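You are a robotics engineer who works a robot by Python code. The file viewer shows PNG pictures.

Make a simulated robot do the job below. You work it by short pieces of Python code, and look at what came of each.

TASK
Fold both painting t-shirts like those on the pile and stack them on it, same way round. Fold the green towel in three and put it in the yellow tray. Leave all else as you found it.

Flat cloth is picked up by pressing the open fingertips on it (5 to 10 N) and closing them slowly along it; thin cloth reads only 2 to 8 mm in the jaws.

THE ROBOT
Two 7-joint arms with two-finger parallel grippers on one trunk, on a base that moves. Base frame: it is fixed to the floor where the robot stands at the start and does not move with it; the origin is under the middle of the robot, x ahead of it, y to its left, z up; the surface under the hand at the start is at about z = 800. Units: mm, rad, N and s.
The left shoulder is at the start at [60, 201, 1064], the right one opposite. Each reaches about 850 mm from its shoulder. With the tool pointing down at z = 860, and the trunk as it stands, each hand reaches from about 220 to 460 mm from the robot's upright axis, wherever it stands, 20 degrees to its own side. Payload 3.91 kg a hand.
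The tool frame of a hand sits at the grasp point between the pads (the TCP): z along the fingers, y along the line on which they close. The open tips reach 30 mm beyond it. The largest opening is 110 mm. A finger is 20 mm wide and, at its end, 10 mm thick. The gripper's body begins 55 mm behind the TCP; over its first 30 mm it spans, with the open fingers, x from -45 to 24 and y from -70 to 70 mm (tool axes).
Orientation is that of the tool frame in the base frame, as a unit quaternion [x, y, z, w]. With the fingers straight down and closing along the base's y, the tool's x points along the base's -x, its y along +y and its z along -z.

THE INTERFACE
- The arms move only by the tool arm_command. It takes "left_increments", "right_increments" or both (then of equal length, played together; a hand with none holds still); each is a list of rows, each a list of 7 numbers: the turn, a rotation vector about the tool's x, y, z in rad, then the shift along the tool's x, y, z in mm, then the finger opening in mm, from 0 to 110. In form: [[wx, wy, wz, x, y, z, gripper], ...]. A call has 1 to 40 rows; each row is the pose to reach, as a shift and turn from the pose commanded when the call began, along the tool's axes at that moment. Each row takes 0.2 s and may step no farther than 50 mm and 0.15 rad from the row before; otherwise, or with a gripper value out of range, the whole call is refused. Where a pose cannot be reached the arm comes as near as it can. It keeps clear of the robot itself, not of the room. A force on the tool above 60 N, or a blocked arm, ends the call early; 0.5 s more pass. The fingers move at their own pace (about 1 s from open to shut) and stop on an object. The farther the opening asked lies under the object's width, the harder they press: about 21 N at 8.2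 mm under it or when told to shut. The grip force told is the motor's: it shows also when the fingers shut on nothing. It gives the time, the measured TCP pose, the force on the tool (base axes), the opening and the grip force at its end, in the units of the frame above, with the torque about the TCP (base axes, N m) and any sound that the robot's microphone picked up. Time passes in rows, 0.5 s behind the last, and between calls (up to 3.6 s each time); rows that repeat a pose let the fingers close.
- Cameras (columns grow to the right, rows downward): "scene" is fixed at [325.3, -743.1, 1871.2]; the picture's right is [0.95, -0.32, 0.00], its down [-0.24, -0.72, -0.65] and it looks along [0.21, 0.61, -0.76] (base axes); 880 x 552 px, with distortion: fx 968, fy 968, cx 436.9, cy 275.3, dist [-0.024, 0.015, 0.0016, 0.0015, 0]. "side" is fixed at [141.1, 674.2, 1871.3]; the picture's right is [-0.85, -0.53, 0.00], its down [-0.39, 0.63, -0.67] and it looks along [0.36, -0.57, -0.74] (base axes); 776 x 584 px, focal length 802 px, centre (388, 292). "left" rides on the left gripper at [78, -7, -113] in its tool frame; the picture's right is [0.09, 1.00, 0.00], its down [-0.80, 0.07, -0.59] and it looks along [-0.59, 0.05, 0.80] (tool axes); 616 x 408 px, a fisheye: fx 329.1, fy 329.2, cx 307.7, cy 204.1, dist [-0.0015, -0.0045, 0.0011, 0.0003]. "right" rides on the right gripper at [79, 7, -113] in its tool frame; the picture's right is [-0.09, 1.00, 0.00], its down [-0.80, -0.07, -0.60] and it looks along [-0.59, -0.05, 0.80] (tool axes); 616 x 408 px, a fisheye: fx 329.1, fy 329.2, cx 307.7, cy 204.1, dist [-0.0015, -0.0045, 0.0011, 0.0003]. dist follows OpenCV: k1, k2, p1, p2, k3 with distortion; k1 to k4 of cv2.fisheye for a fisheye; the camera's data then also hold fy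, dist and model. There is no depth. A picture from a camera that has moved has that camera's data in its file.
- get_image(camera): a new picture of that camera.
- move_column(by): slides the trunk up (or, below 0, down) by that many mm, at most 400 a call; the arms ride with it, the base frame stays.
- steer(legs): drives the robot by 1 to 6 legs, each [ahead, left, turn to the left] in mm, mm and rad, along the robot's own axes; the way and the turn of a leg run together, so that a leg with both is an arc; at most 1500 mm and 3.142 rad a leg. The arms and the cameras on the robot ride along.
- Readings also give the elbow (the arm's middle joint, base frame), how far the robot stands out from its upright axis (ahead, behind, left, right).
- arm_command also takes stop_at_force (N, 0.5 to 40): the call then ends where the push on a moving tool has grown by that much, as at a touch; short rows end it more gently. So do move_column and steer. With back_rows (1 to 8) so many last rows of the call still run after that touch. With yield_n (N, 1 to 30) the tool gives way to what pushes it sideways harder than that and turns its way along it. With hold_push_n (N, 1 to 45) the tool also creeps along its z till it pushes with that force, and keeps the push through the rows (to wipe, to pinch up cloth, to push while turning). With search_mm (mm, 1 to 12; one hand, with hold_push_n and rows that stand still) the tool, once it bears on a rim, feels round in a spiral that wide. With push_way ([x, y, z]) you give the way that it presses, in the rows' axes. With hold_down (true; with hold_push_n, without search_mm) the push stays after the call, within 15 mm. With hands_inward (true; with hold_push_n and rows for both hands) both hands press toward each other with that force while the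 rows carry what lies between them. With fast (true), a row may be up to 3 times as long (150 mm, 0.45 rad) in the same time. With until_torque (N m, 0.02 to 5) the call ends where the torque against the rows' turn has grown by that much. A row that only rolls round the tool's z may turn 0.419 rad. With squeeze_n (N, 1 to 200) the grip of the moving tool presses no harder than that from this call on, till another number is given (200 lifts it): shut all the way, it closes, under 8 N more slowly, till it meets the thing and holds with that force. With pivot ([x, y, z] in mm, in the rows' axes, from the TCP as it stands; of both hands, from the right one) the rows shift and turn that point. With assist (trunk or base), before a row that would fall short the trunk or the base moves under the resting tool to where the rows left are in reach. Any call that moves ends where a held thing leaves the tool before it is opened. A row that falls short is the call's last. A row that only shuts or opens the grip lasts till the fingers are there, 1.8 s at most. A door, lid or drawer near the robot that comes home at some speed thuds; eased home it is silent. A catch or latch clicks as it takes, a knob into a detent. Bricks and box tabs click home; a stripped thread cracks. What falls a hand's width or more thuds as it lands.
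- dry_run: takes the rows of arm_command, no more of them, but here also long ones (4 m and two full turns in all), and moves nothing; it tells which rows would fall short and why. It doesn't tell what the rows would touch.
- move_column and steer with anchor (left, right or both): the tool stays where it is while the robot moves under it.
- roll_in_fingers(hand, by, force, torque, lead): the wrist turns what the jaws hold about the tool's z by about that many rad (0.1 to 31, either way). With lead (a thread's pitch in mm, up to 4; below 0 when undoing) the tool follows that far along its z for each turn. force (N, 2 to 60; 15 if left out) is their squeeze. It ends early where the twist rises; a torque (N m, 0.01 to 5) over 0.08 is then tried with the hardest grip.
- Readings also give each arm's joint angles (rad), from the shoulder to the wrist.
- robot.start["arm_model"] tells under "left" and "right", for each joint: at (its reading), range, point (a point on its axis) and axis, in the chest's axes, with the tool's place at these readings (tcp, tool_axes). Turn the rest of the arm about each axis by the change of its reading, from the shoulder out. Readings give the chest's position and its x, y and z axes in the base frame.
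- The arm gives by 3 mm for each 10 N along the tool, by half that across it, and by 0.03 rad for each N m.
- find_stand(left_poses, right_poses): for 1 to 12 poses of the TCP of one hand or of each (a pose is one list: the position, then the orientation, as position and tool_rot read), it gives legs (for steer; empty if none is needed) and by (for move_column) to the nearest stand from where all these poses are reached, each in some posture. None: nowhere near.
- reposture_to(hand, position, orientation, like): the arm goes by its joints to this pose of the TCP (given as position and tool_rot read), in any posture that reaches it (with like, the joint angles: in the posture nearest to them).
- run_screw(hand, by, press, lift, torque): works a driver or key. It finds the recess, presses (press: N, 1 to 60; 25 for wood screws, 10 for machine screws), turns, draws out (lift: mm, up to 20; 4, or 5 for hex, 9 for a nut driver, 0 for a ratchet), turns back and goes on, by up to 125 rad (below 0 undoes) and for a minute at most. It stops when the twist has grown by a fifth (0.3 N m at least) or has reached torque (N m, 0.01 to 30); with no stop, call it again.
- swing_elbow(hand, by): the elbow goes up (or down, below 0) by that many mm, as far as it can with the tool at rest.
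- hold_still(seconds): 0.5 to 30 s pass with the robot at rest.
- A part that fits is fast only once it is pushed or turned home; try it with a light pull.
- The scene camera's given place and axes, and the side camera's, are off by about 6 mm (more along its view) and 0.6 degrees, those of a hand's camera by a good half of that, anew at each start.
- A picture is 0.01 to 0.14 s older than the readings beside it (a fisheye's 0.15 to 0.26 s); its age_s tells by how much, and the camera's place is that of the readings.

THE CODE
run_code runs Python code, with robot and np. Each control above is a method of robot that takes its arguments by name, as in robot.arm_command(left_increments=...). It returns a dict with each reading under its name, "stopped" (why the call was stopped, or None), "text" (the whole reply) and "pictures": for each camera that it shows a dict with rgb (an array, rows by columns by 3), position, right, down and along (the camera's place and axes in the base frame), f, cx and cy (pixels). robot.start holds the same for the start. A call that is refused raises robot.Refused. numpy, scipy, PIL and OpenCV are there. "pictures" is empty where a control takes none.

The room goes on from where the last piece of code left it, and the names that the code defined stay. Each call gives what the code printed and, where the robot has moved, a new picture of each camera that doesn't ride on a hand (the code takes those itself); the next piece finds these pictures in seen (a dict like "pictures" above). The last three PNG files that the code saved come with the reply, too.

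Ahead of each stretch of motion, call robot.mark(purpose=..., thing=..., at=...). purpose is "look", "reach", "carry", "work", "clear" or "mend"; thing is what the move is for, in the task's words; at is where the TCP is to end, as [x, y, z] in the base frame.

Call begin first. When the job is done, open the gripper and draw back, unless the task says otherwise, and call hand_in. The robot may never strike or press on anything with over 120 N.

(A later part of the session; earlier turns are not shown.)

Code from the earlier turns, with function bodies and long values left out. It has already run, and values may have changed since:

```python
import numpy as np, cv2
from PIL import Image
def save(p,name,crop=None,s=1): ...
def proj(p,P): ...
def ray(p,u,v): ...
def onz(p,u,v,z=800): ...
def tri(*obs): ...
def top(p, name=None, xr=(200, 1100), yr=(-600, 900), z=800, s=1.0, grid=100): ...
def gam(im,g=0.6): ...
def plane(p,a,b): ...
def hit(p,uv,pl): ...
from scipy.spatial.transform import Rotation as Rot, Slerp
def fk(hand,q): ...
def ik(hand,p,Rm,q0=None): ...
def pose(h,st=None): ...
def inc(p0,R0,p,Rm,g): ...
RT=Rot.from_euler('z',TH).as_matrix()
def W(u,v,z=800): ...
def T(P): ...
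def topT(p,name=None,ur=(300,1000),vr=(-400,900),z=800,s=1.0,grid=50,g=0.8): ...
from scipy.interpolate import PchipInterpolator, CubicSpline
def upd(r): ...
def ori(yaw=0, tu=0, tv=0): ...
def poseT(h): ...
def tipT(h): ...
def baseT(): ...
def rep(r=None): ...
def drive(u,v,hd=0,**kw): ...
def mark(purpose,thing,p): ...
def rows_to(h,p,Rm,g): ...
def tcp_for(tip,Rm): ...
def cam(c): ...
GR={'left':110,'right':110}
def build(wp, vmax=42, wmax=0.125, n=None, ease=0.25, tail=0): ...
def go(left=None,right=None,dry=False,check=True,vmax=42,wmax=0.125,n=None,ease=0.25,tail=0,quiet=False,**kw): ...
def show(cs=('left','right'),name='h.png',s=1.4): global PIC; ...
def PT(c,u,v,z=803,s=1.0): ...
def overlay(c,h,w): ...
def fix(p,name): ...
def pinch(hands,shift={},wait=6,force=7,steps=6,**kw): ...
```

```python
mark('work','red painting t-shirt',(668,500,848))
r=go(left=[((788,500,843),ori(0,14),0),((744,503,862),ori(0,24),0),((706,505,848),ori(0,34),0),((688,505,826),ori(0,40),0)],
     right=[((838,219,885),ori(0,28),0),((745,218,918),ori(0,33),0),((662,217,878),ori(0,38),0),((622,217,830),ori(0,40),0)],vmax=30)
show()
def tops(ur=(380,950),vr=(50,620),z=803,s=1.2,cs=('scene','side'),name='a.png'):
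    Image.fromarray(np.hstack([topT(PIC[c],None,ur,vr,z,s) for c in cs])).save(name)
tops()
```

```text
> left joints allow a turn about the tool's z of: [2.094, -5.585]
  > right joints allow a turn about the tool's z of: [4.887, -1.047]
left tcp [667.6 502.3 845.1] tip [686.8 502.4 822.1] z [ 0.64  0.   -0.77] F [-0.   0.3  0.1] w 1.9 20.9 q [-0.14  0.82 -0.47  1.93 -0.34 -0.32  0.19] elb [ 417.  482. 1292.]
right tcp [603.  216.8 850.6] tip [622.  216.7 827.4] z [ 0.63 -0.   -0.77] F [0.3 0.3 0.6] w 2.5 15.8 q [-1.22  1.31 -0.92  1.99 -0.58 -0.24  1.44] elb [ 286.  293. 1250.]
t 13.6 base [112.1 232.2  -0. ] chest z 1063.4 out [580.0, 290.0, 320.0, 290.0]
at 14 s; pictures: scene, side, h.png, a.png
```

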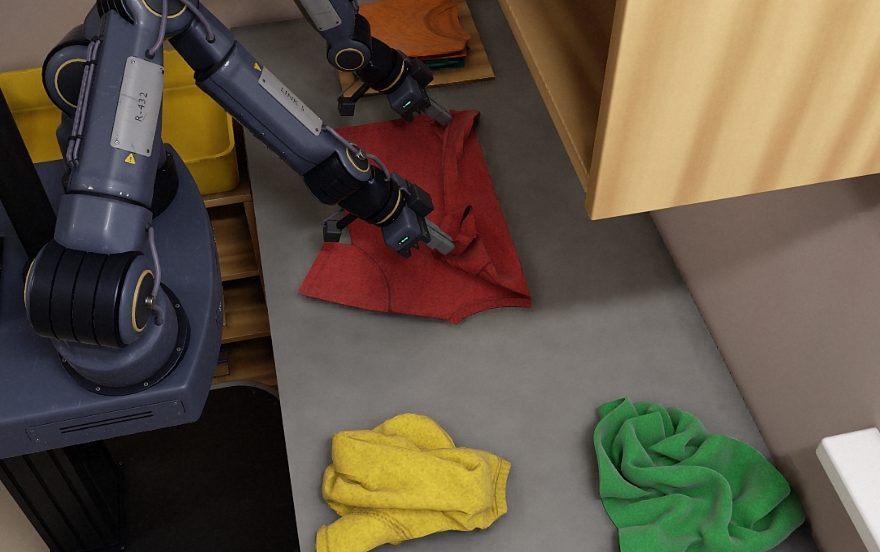

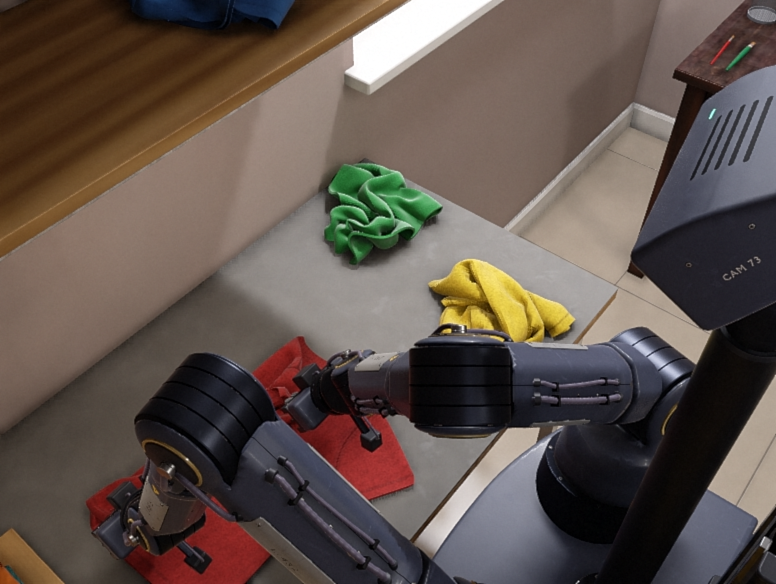

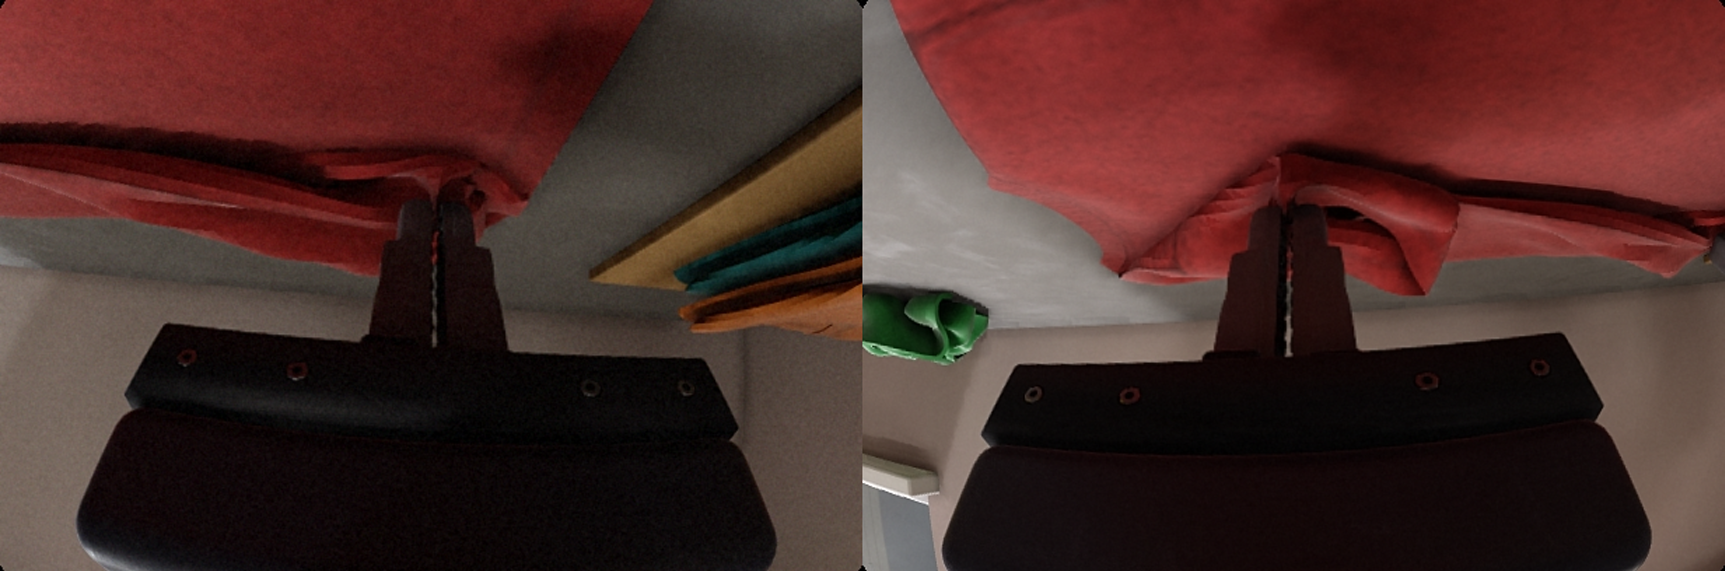

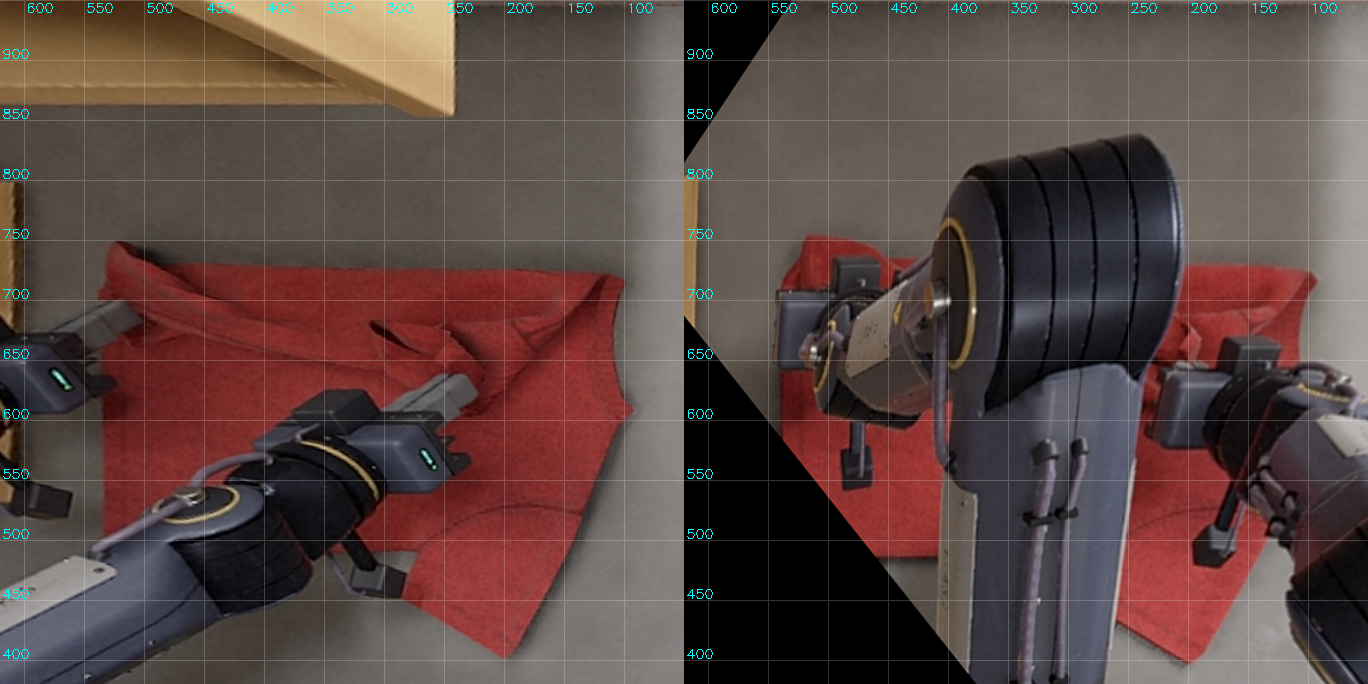

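```python
save(gam(PIC['scene']['rgb'],0.7),'a.png',(380,90,560,335),5)
save(np.vstack([gam(PIC['left']['rgb'])[60:230,100:500],gam(PIC['right']['rgb'])[60:230,130:530]]),'b.png',s=3.3)
```

```text
at 14 s; pictures: a.png, b.png
```

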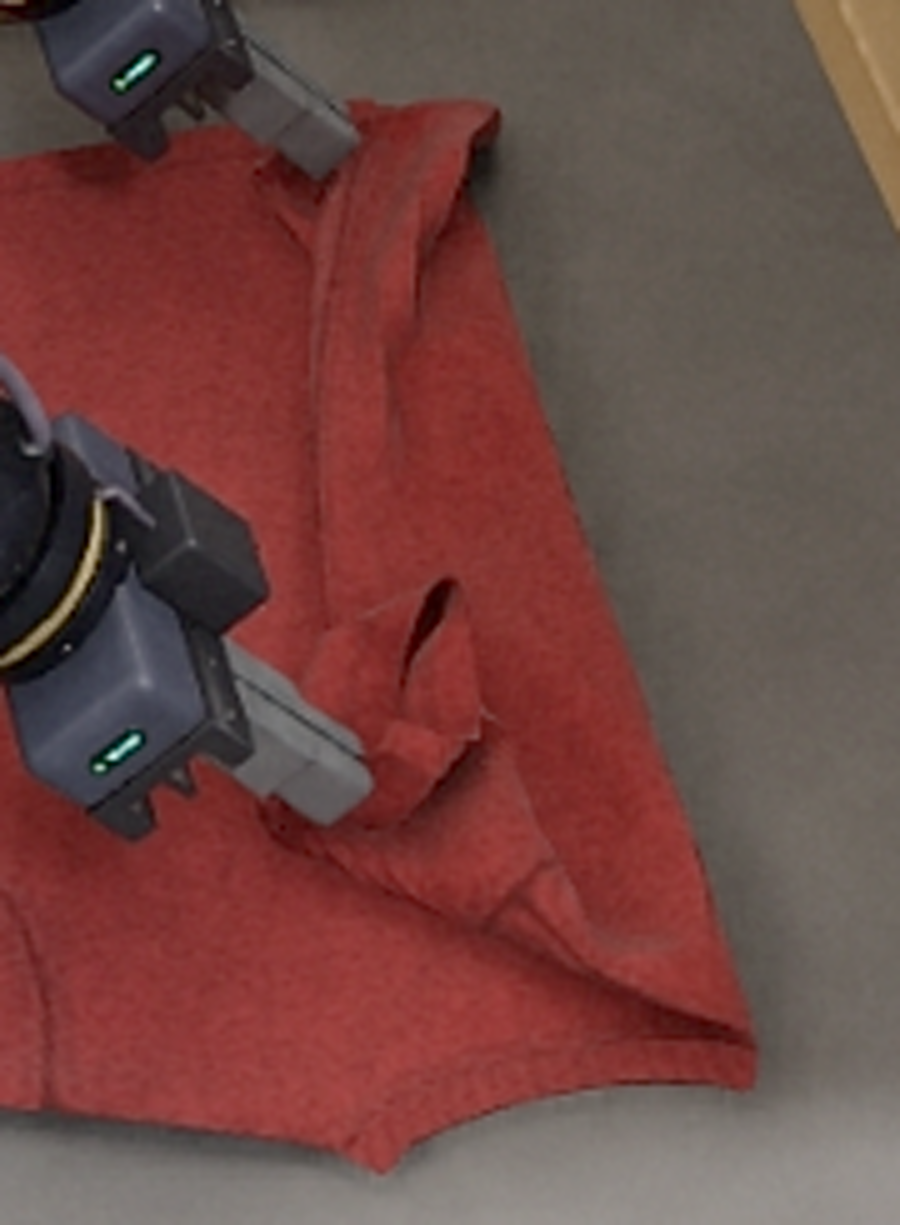

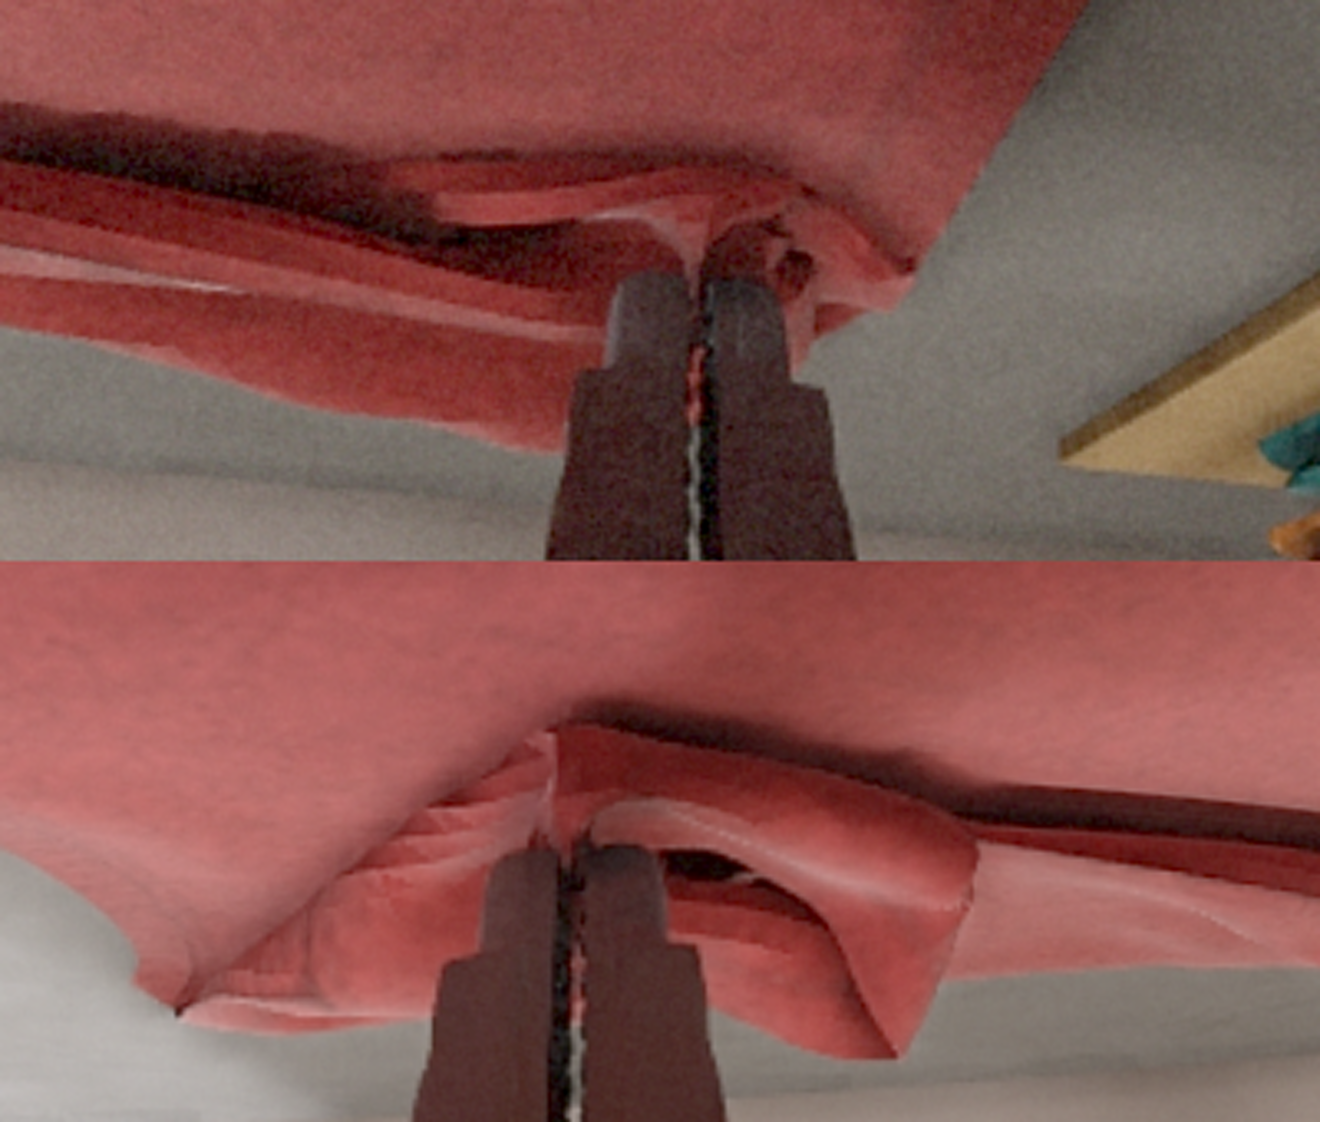

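```python
mark('mend','red painting t-shirt',(700,503,852))
r=go(left=[((722,504,862),ori(0,42),0),((760,504,864),ori(0,42),0),((776,504,850),ori(0,44),0),((746,505,850),ori(0,50),0),((720,506,834),ori(0,54),0)],
     right=[((690,217,925),ori(0,42),0),((775,217,935),ori(0,42),0),((805,217,910),ori(0,44),0),((730,216,905),ori(0,52),0),((668,215,860),ori(0,58),0)],vmax=30)
show(); tops(); save(gam(PIC['scene']['rgb'],0.7),'b.png',(380,90,580,335),4)
```

```text
> left joints allow a turn about the tool's z of: [0.0, -5.585]
  > right joints allow a turn about the tool's z of: [4.887, 0.0]
left tcp [695.9 506.6 851.9] tip [720.  506.5 834.1] z [ 0.81 -0.01 -0.59] F [-0.   0.1  0.5] w 1.9 20.9 q [-0.13  0.9  -0.5   1.92 -0.3  -0.65  0.16] elb [ 436.  477. 1271.]
right tcp [642.  215.  876.5] tip [667.6 214.9 860.7] z [ 0.85 -0.   -0.53] F [-0.3  0.2  0.5] w 2.2 15.4 q [-1.32  1.55 -1.06  2.   -0.02 -0.46  1.15] elb [ 257.  339. 1181.]
t 18.1 base [112.1 232.2  -0. ] chest z 1062.7 out [610.0, 290.0, 330.0, 290.0]
at 18 s; pictures: scene, side, h.png, a.png, b.png
```

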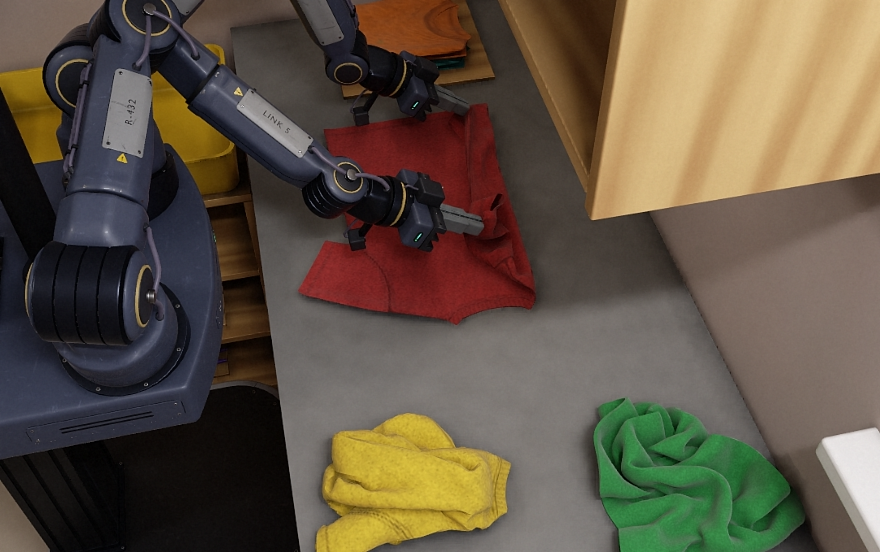

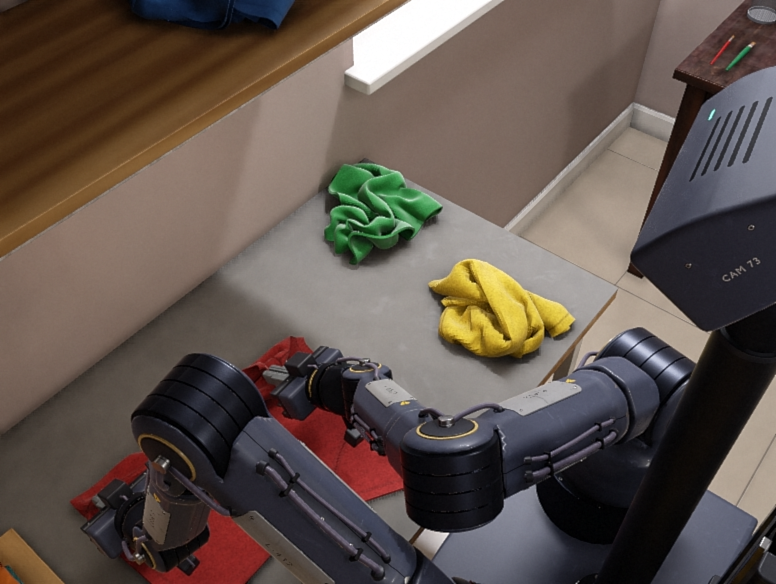

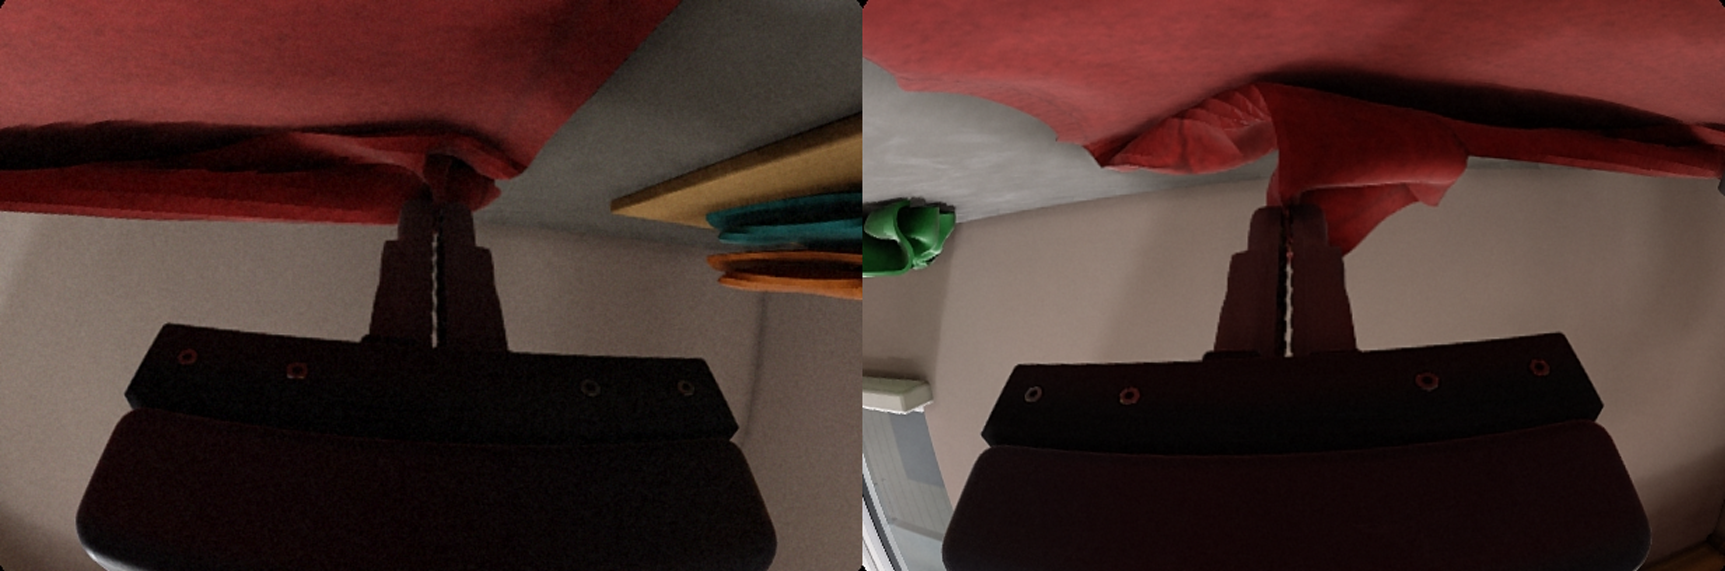

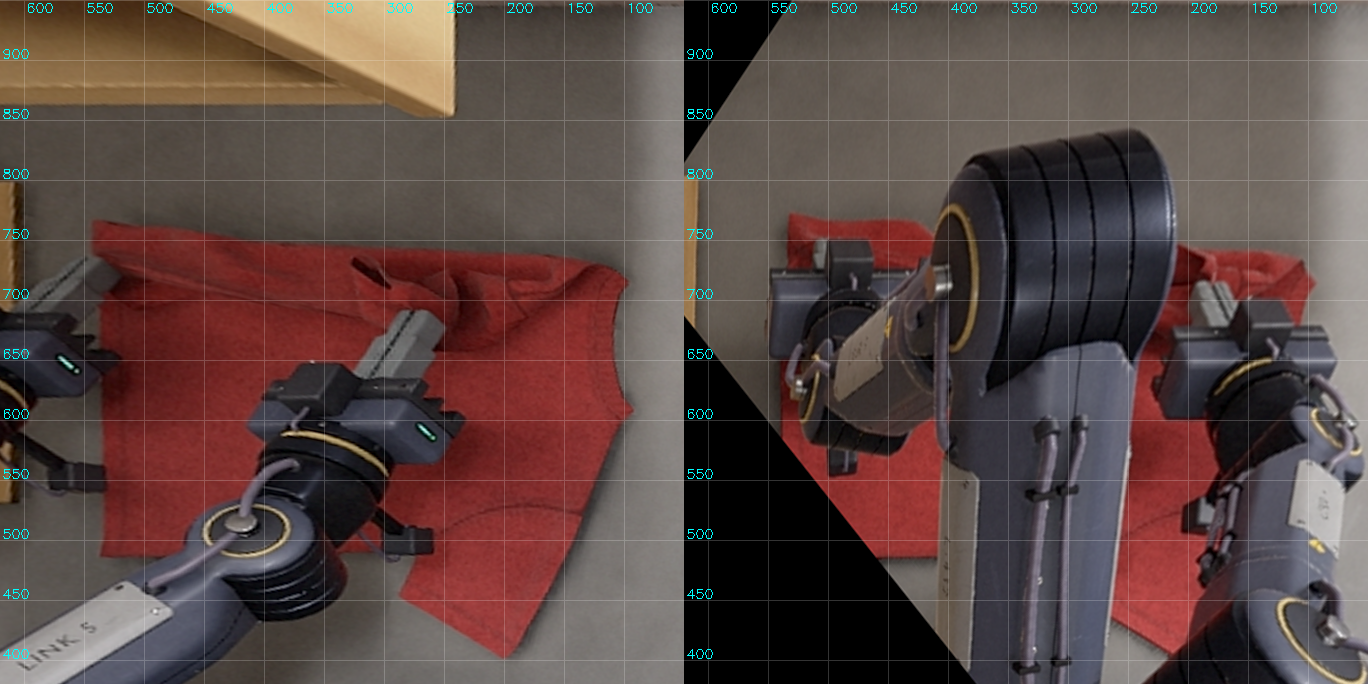

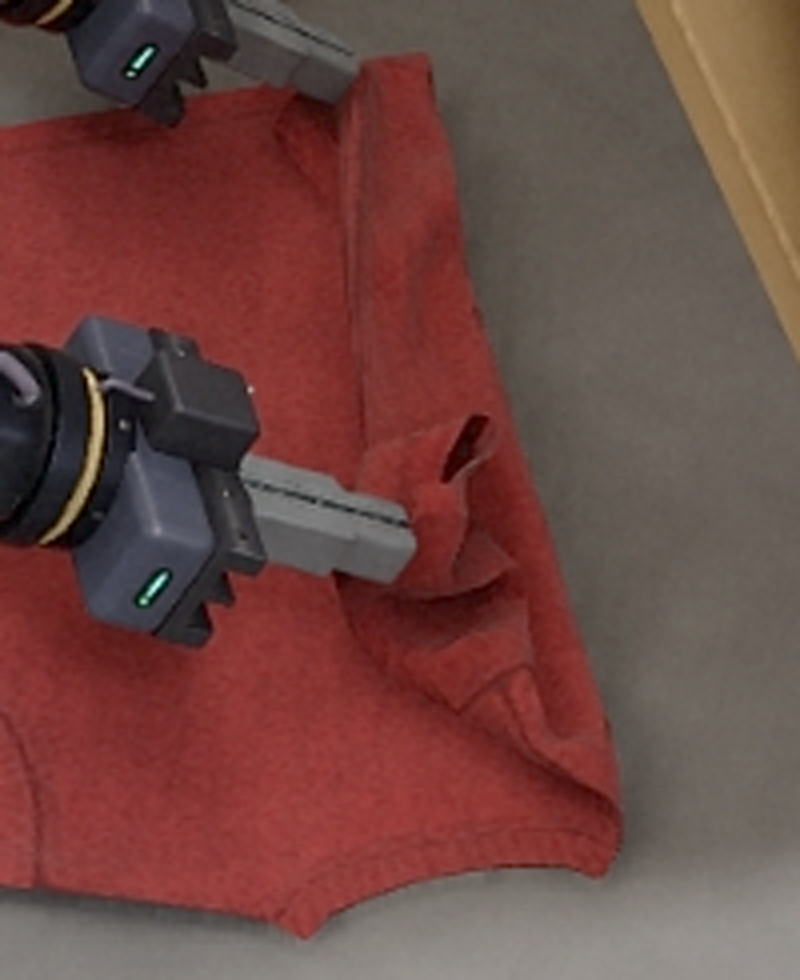

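```python
mark('clear','red painting t-shirt',(600,505,920))
r=go(left=[((712,506,833),ori(0,54),0),((696,506,833),ori(0,53),16),((670,506,842),ori(0,48),30),((590,507,890),ori(0,20),30)],
     right=[((660,215,858),ori(0,58),0),((644,215,854),ori(0,57),16),((615,215,860),ori(0,50),30),((520,205,900),ori(0,15),30)],vmax=36)
show(); tops(); save(gam(PIC['scene']['rgb'],0.7),'b.png',(380,90,580,335),4)
```

```text
> left joints allow a turn about the tool's z of: [3.84, -4.189]
  > right joints allow a turn about the tool's z of: [3.491, -4.538]
left tcp [579.3 506.  917.2] tip [589.8 506.1 889.1] z [ 0.35  0.   -0.94] F [-0.3  0.2  0.2] w 29.8 0.1 q [-0.22  0.46 -0.44  2.03 -0.31  0.29  0.08] elb [ 319.  509. 1360.]
right tcp [512.9 204.  927.5] tip [520.7 204.  898.5] z [ 0.26  0.   -0.97] F [-0.2 -0.2  0.6] w 29.8 0.1 q [-0.95  0.66 -0.47  2.05 -0.35  0.46  0.83] elb [ 295.  100. 1372.]
t 21.1 base [112.  232.2  -0. ] chest z 1063.0 out [490.0, 290.0, 330.0, 300.0]
at 21 s; pictures: scene, side, h.png, a.png, b.png
```

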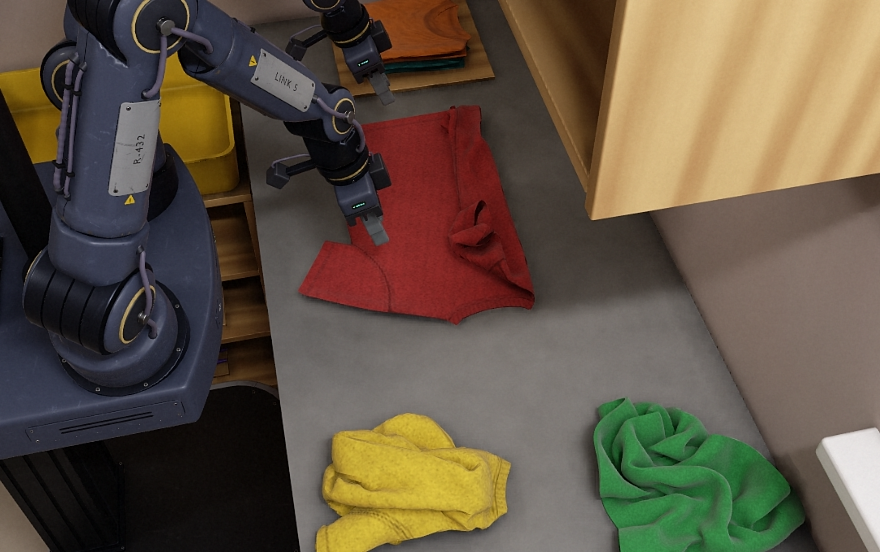

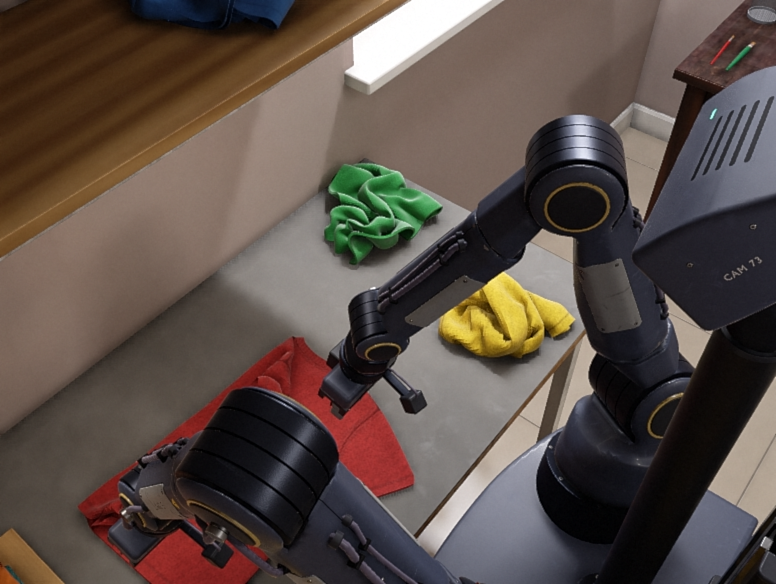

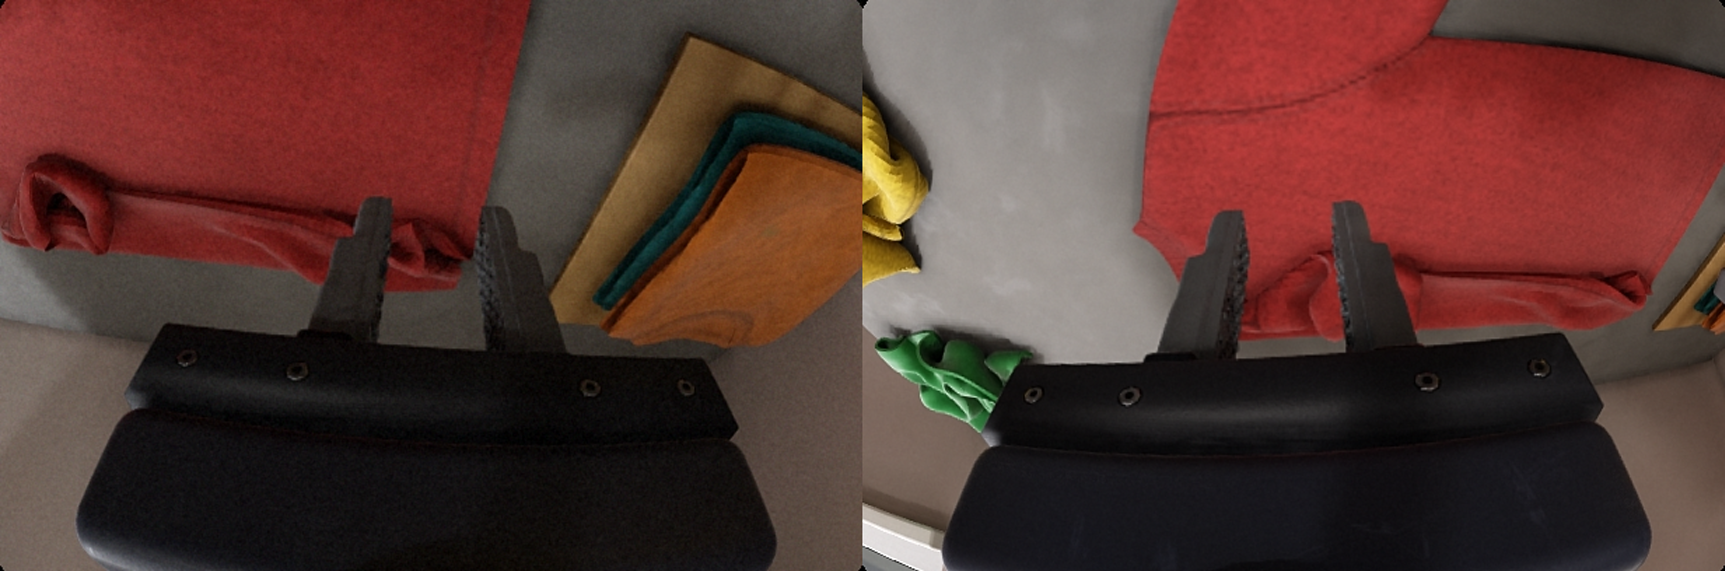

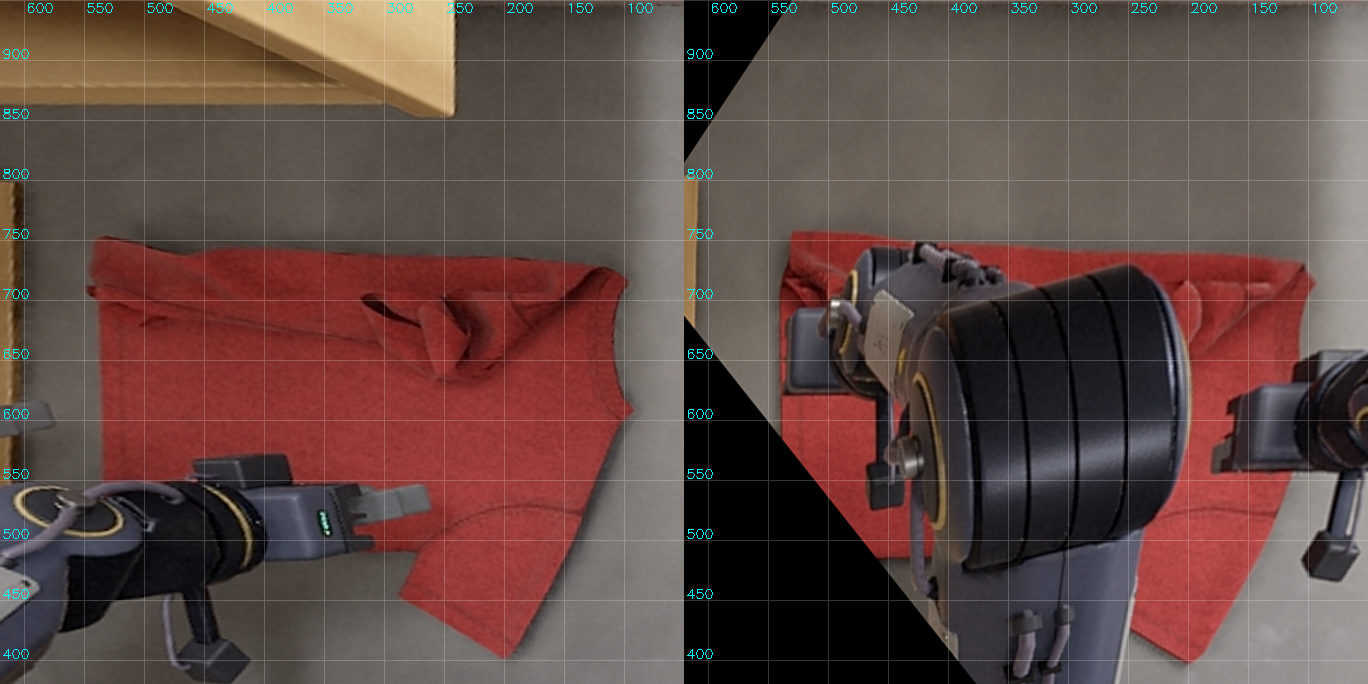

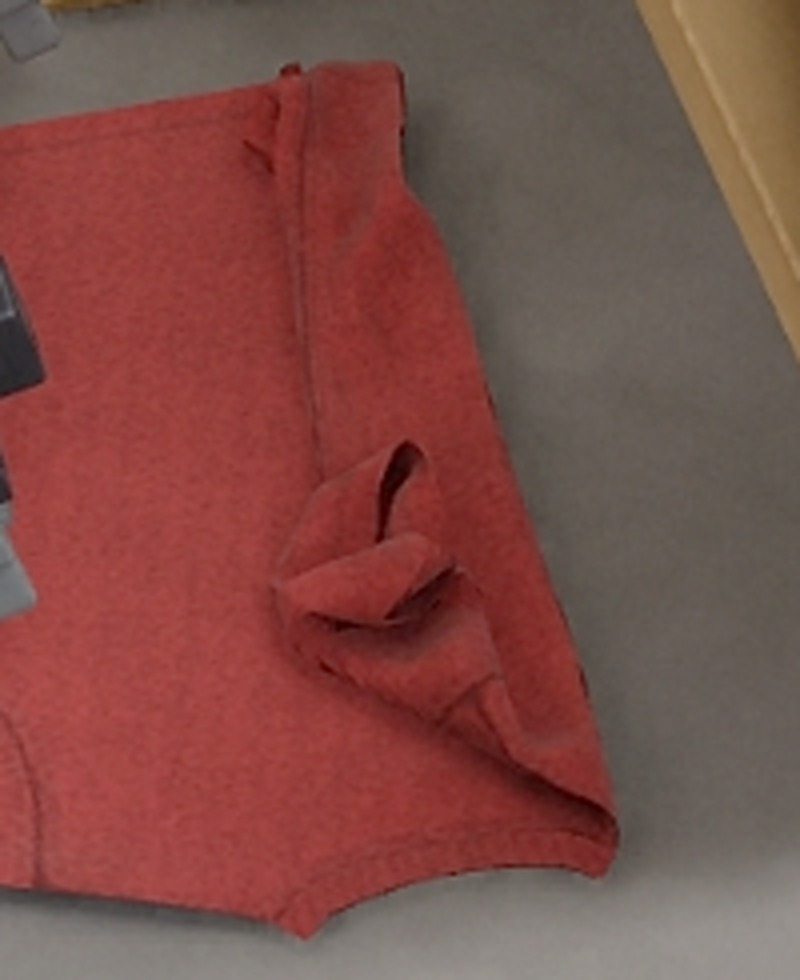

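```python
def crop(c,box,s=4,g=0.65,step=20):
    p=PIC[c] if isinstance(c,str) else c
    im=cv2.resize(gam(p['rgb'],g)[box[1]:box[3],box[0]:box[2]],None,fx=s,fy=s,interpolation=cv2.INTER_CUBIC)
    for x in range(-(-box[0]//step)*step,box[2],step):
        X=int((x-box[0]+.5)*s); cv2.line(im,(X,0),(X,6),(0,255,255),1); cv2.putText(im,str(x),(X-12,18),0,0.38,(0,255,255),1)
    for y in range(-(-box[1]//step)*step,box[3],step):
        Y=int((y-box[1]+.5)*s); cv2.line(im,(0,Y),(6,Y),(0,255,255),1); cv2.putText(im,str(y),(8,Y+4),0,0.38,(0,255,255),1)
    return im
def sheet(ims,name,horiz=True):
    if horiz:
        H=max(i.shape[0] for i in ims); out=np.hstack([np.pad(i,((0,H-i.shape[0]),(0,4),(0,0))) for i in ims])
    else:
        Wd=max(i.shape[1] for i in ims); out=np.vstack([np.pad(i,((0,4),(0,Wd-i.shape[1]),(0,0))) for i in ims])
    Image.fromarray(out).save(name)
sheet([crop('left',(0,90,360,230),4),crop('right',(240,160,600,260),4)],'a.png',False)
sheet([crop('side',(70,460,160,560),6),crop('side',(220,325,320,410),6)],'b.png')
```

```text
at 21 s; pictures: a.png, b.png
```

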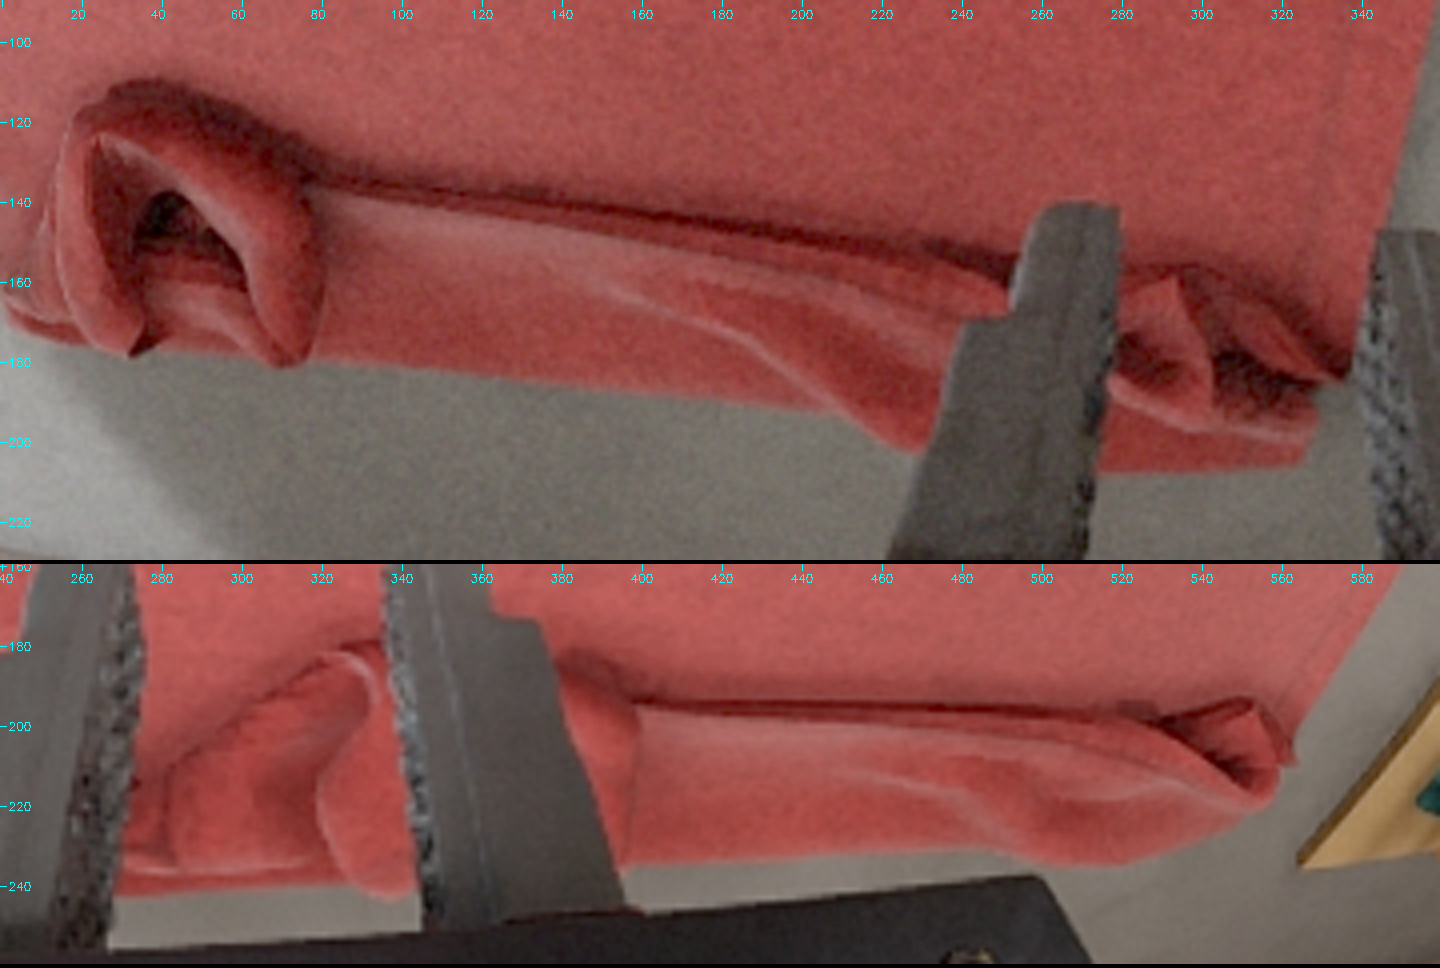

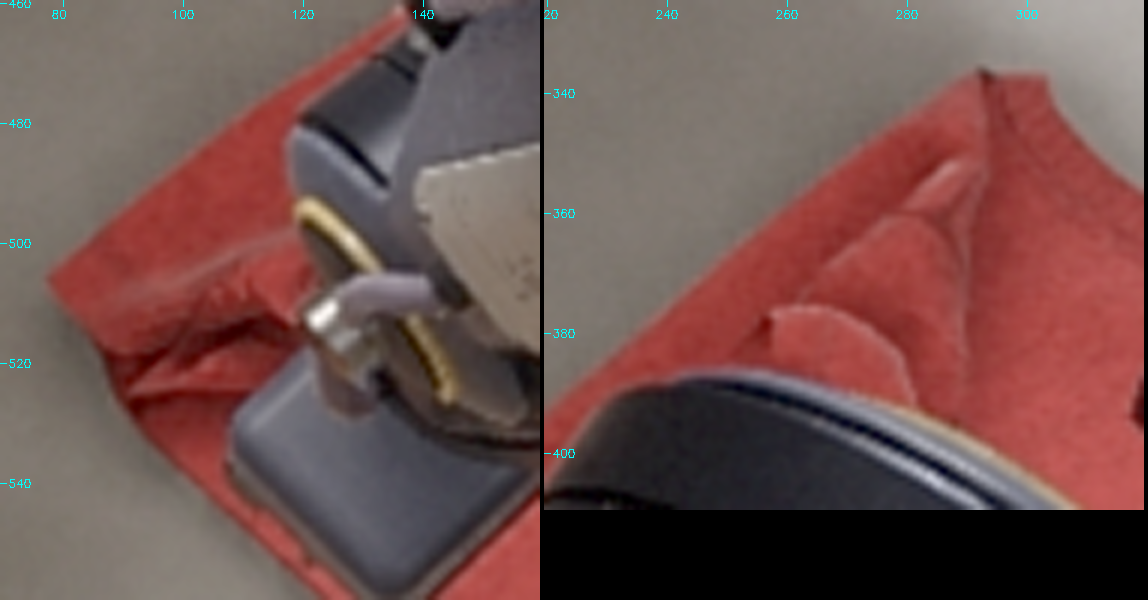

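```python
def TRI(*obs):
    X,e=tri(*[(PIC[c] if isinstance(c,str) else c,u,v) for c,u,v in obs]); return np.round(T(X)),np.round(np.abs(e).max(),1)
print('cuff lower corner',TRI(('scene',380+410/4,90+440/4),('left',72,181)))
print('cuff top corner',TRI(('scene',380+462/4,90+568/4),('left',32,178),('side',257,376)))
print('cuff bend',TRI(('scene',380+285/4,90+600/4),('left',24,123)))
print('hem corner',TRI(('scene',380+400/4,90+62/4),('left',325,206),('side',77,506)))
print('hem top edge end',TRI(('scene',380+402/4,90+180/4),('left',230,203),('right',510,235)))
print('hem inner',TRI(('scene',380+283/4,90+66/4),('left',335,184),('side',91,526)))
print('hem ridge',TRI(('left',293,159),('right',553,197)))
```

```text
cuff lower corner (array([692., 281., 841.]), np.float64(1.6))
cuff top corner (array([695., 217., 838.]), np.float64(1.9))
cuff bend (array([633., 234., 817.]), np.float64(1.5))
hem corner (array([753., 532., 809.]), np.float64(0.7))
hem top edge end (array([728., 440., 830.]), np.float64(3.4))
hem inner (array([706., 537., 813.]), np.float64(2.4))
hem ridge (array([675., 496., 816.]), np.float64(1.7))
at 21 s; pictures: none, as the robot has not moved
```

```python
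mark('mend','red painting t-shirt',(640,495,845))
r=go(left=[((740,497,872),ori(0,5),40),((774,495,835),ori(0,0),40),((768,495,814),ori(0,0),40)],
     right=[((690,245,885),ori(0,0),44),((724,248,850),ori(0,-6),44),((720,248,816),ori(0,-6),44)],quiet=True)
r=go(left=[((700,495,813),ori(0,0),40),((645,495,811),ori(0,0),40),((615,497,835),ori(0,5),40)],
     right=[((640,248,814),ori(0,-6),44),((570,246,811),ori(0,-6),44),((540,240,840),ori(0,0),44)],vmax=22)
show(); tops(); save(gam(PIC['scene']['rgb'],0.7),'b.png',(380,90,580,335),4)
```

```text
> left joints allow a turn about the tool's z of: [3.665, -3.84]
  > right joints allow a turn about the tool's z of: [3.316, -4.363]
left tcp [611.9 497.2 864.2] tip [614.6 497.3 834.3] z [ 0.09  0.   -1.  ] F [-0.2  0.4  0.1] w 38.8 0.0 q [-0.11  0.72 -0.33  1.73 -0.22  0.6   0.03] elb [ 394.  501. 1311.]
right tcp [540.1 239.4 869.7] tip [540.  239.5 839.7] z [-0.  0. -1.] F [-0.1 -0.1  0.2] w 43.7 0.0 q [-0.68  0.9  -0.26  1.74 -0.16  0.68  0.64] elb [ 379.  119. 1317.]
t 26.7 base [112.  232.2  -0. ] chest z 1063.0 out [540.0, 290.0, 320.0, 300.0]
at 27 s; pictures: scene, side, h.png, a.png, b.png
```

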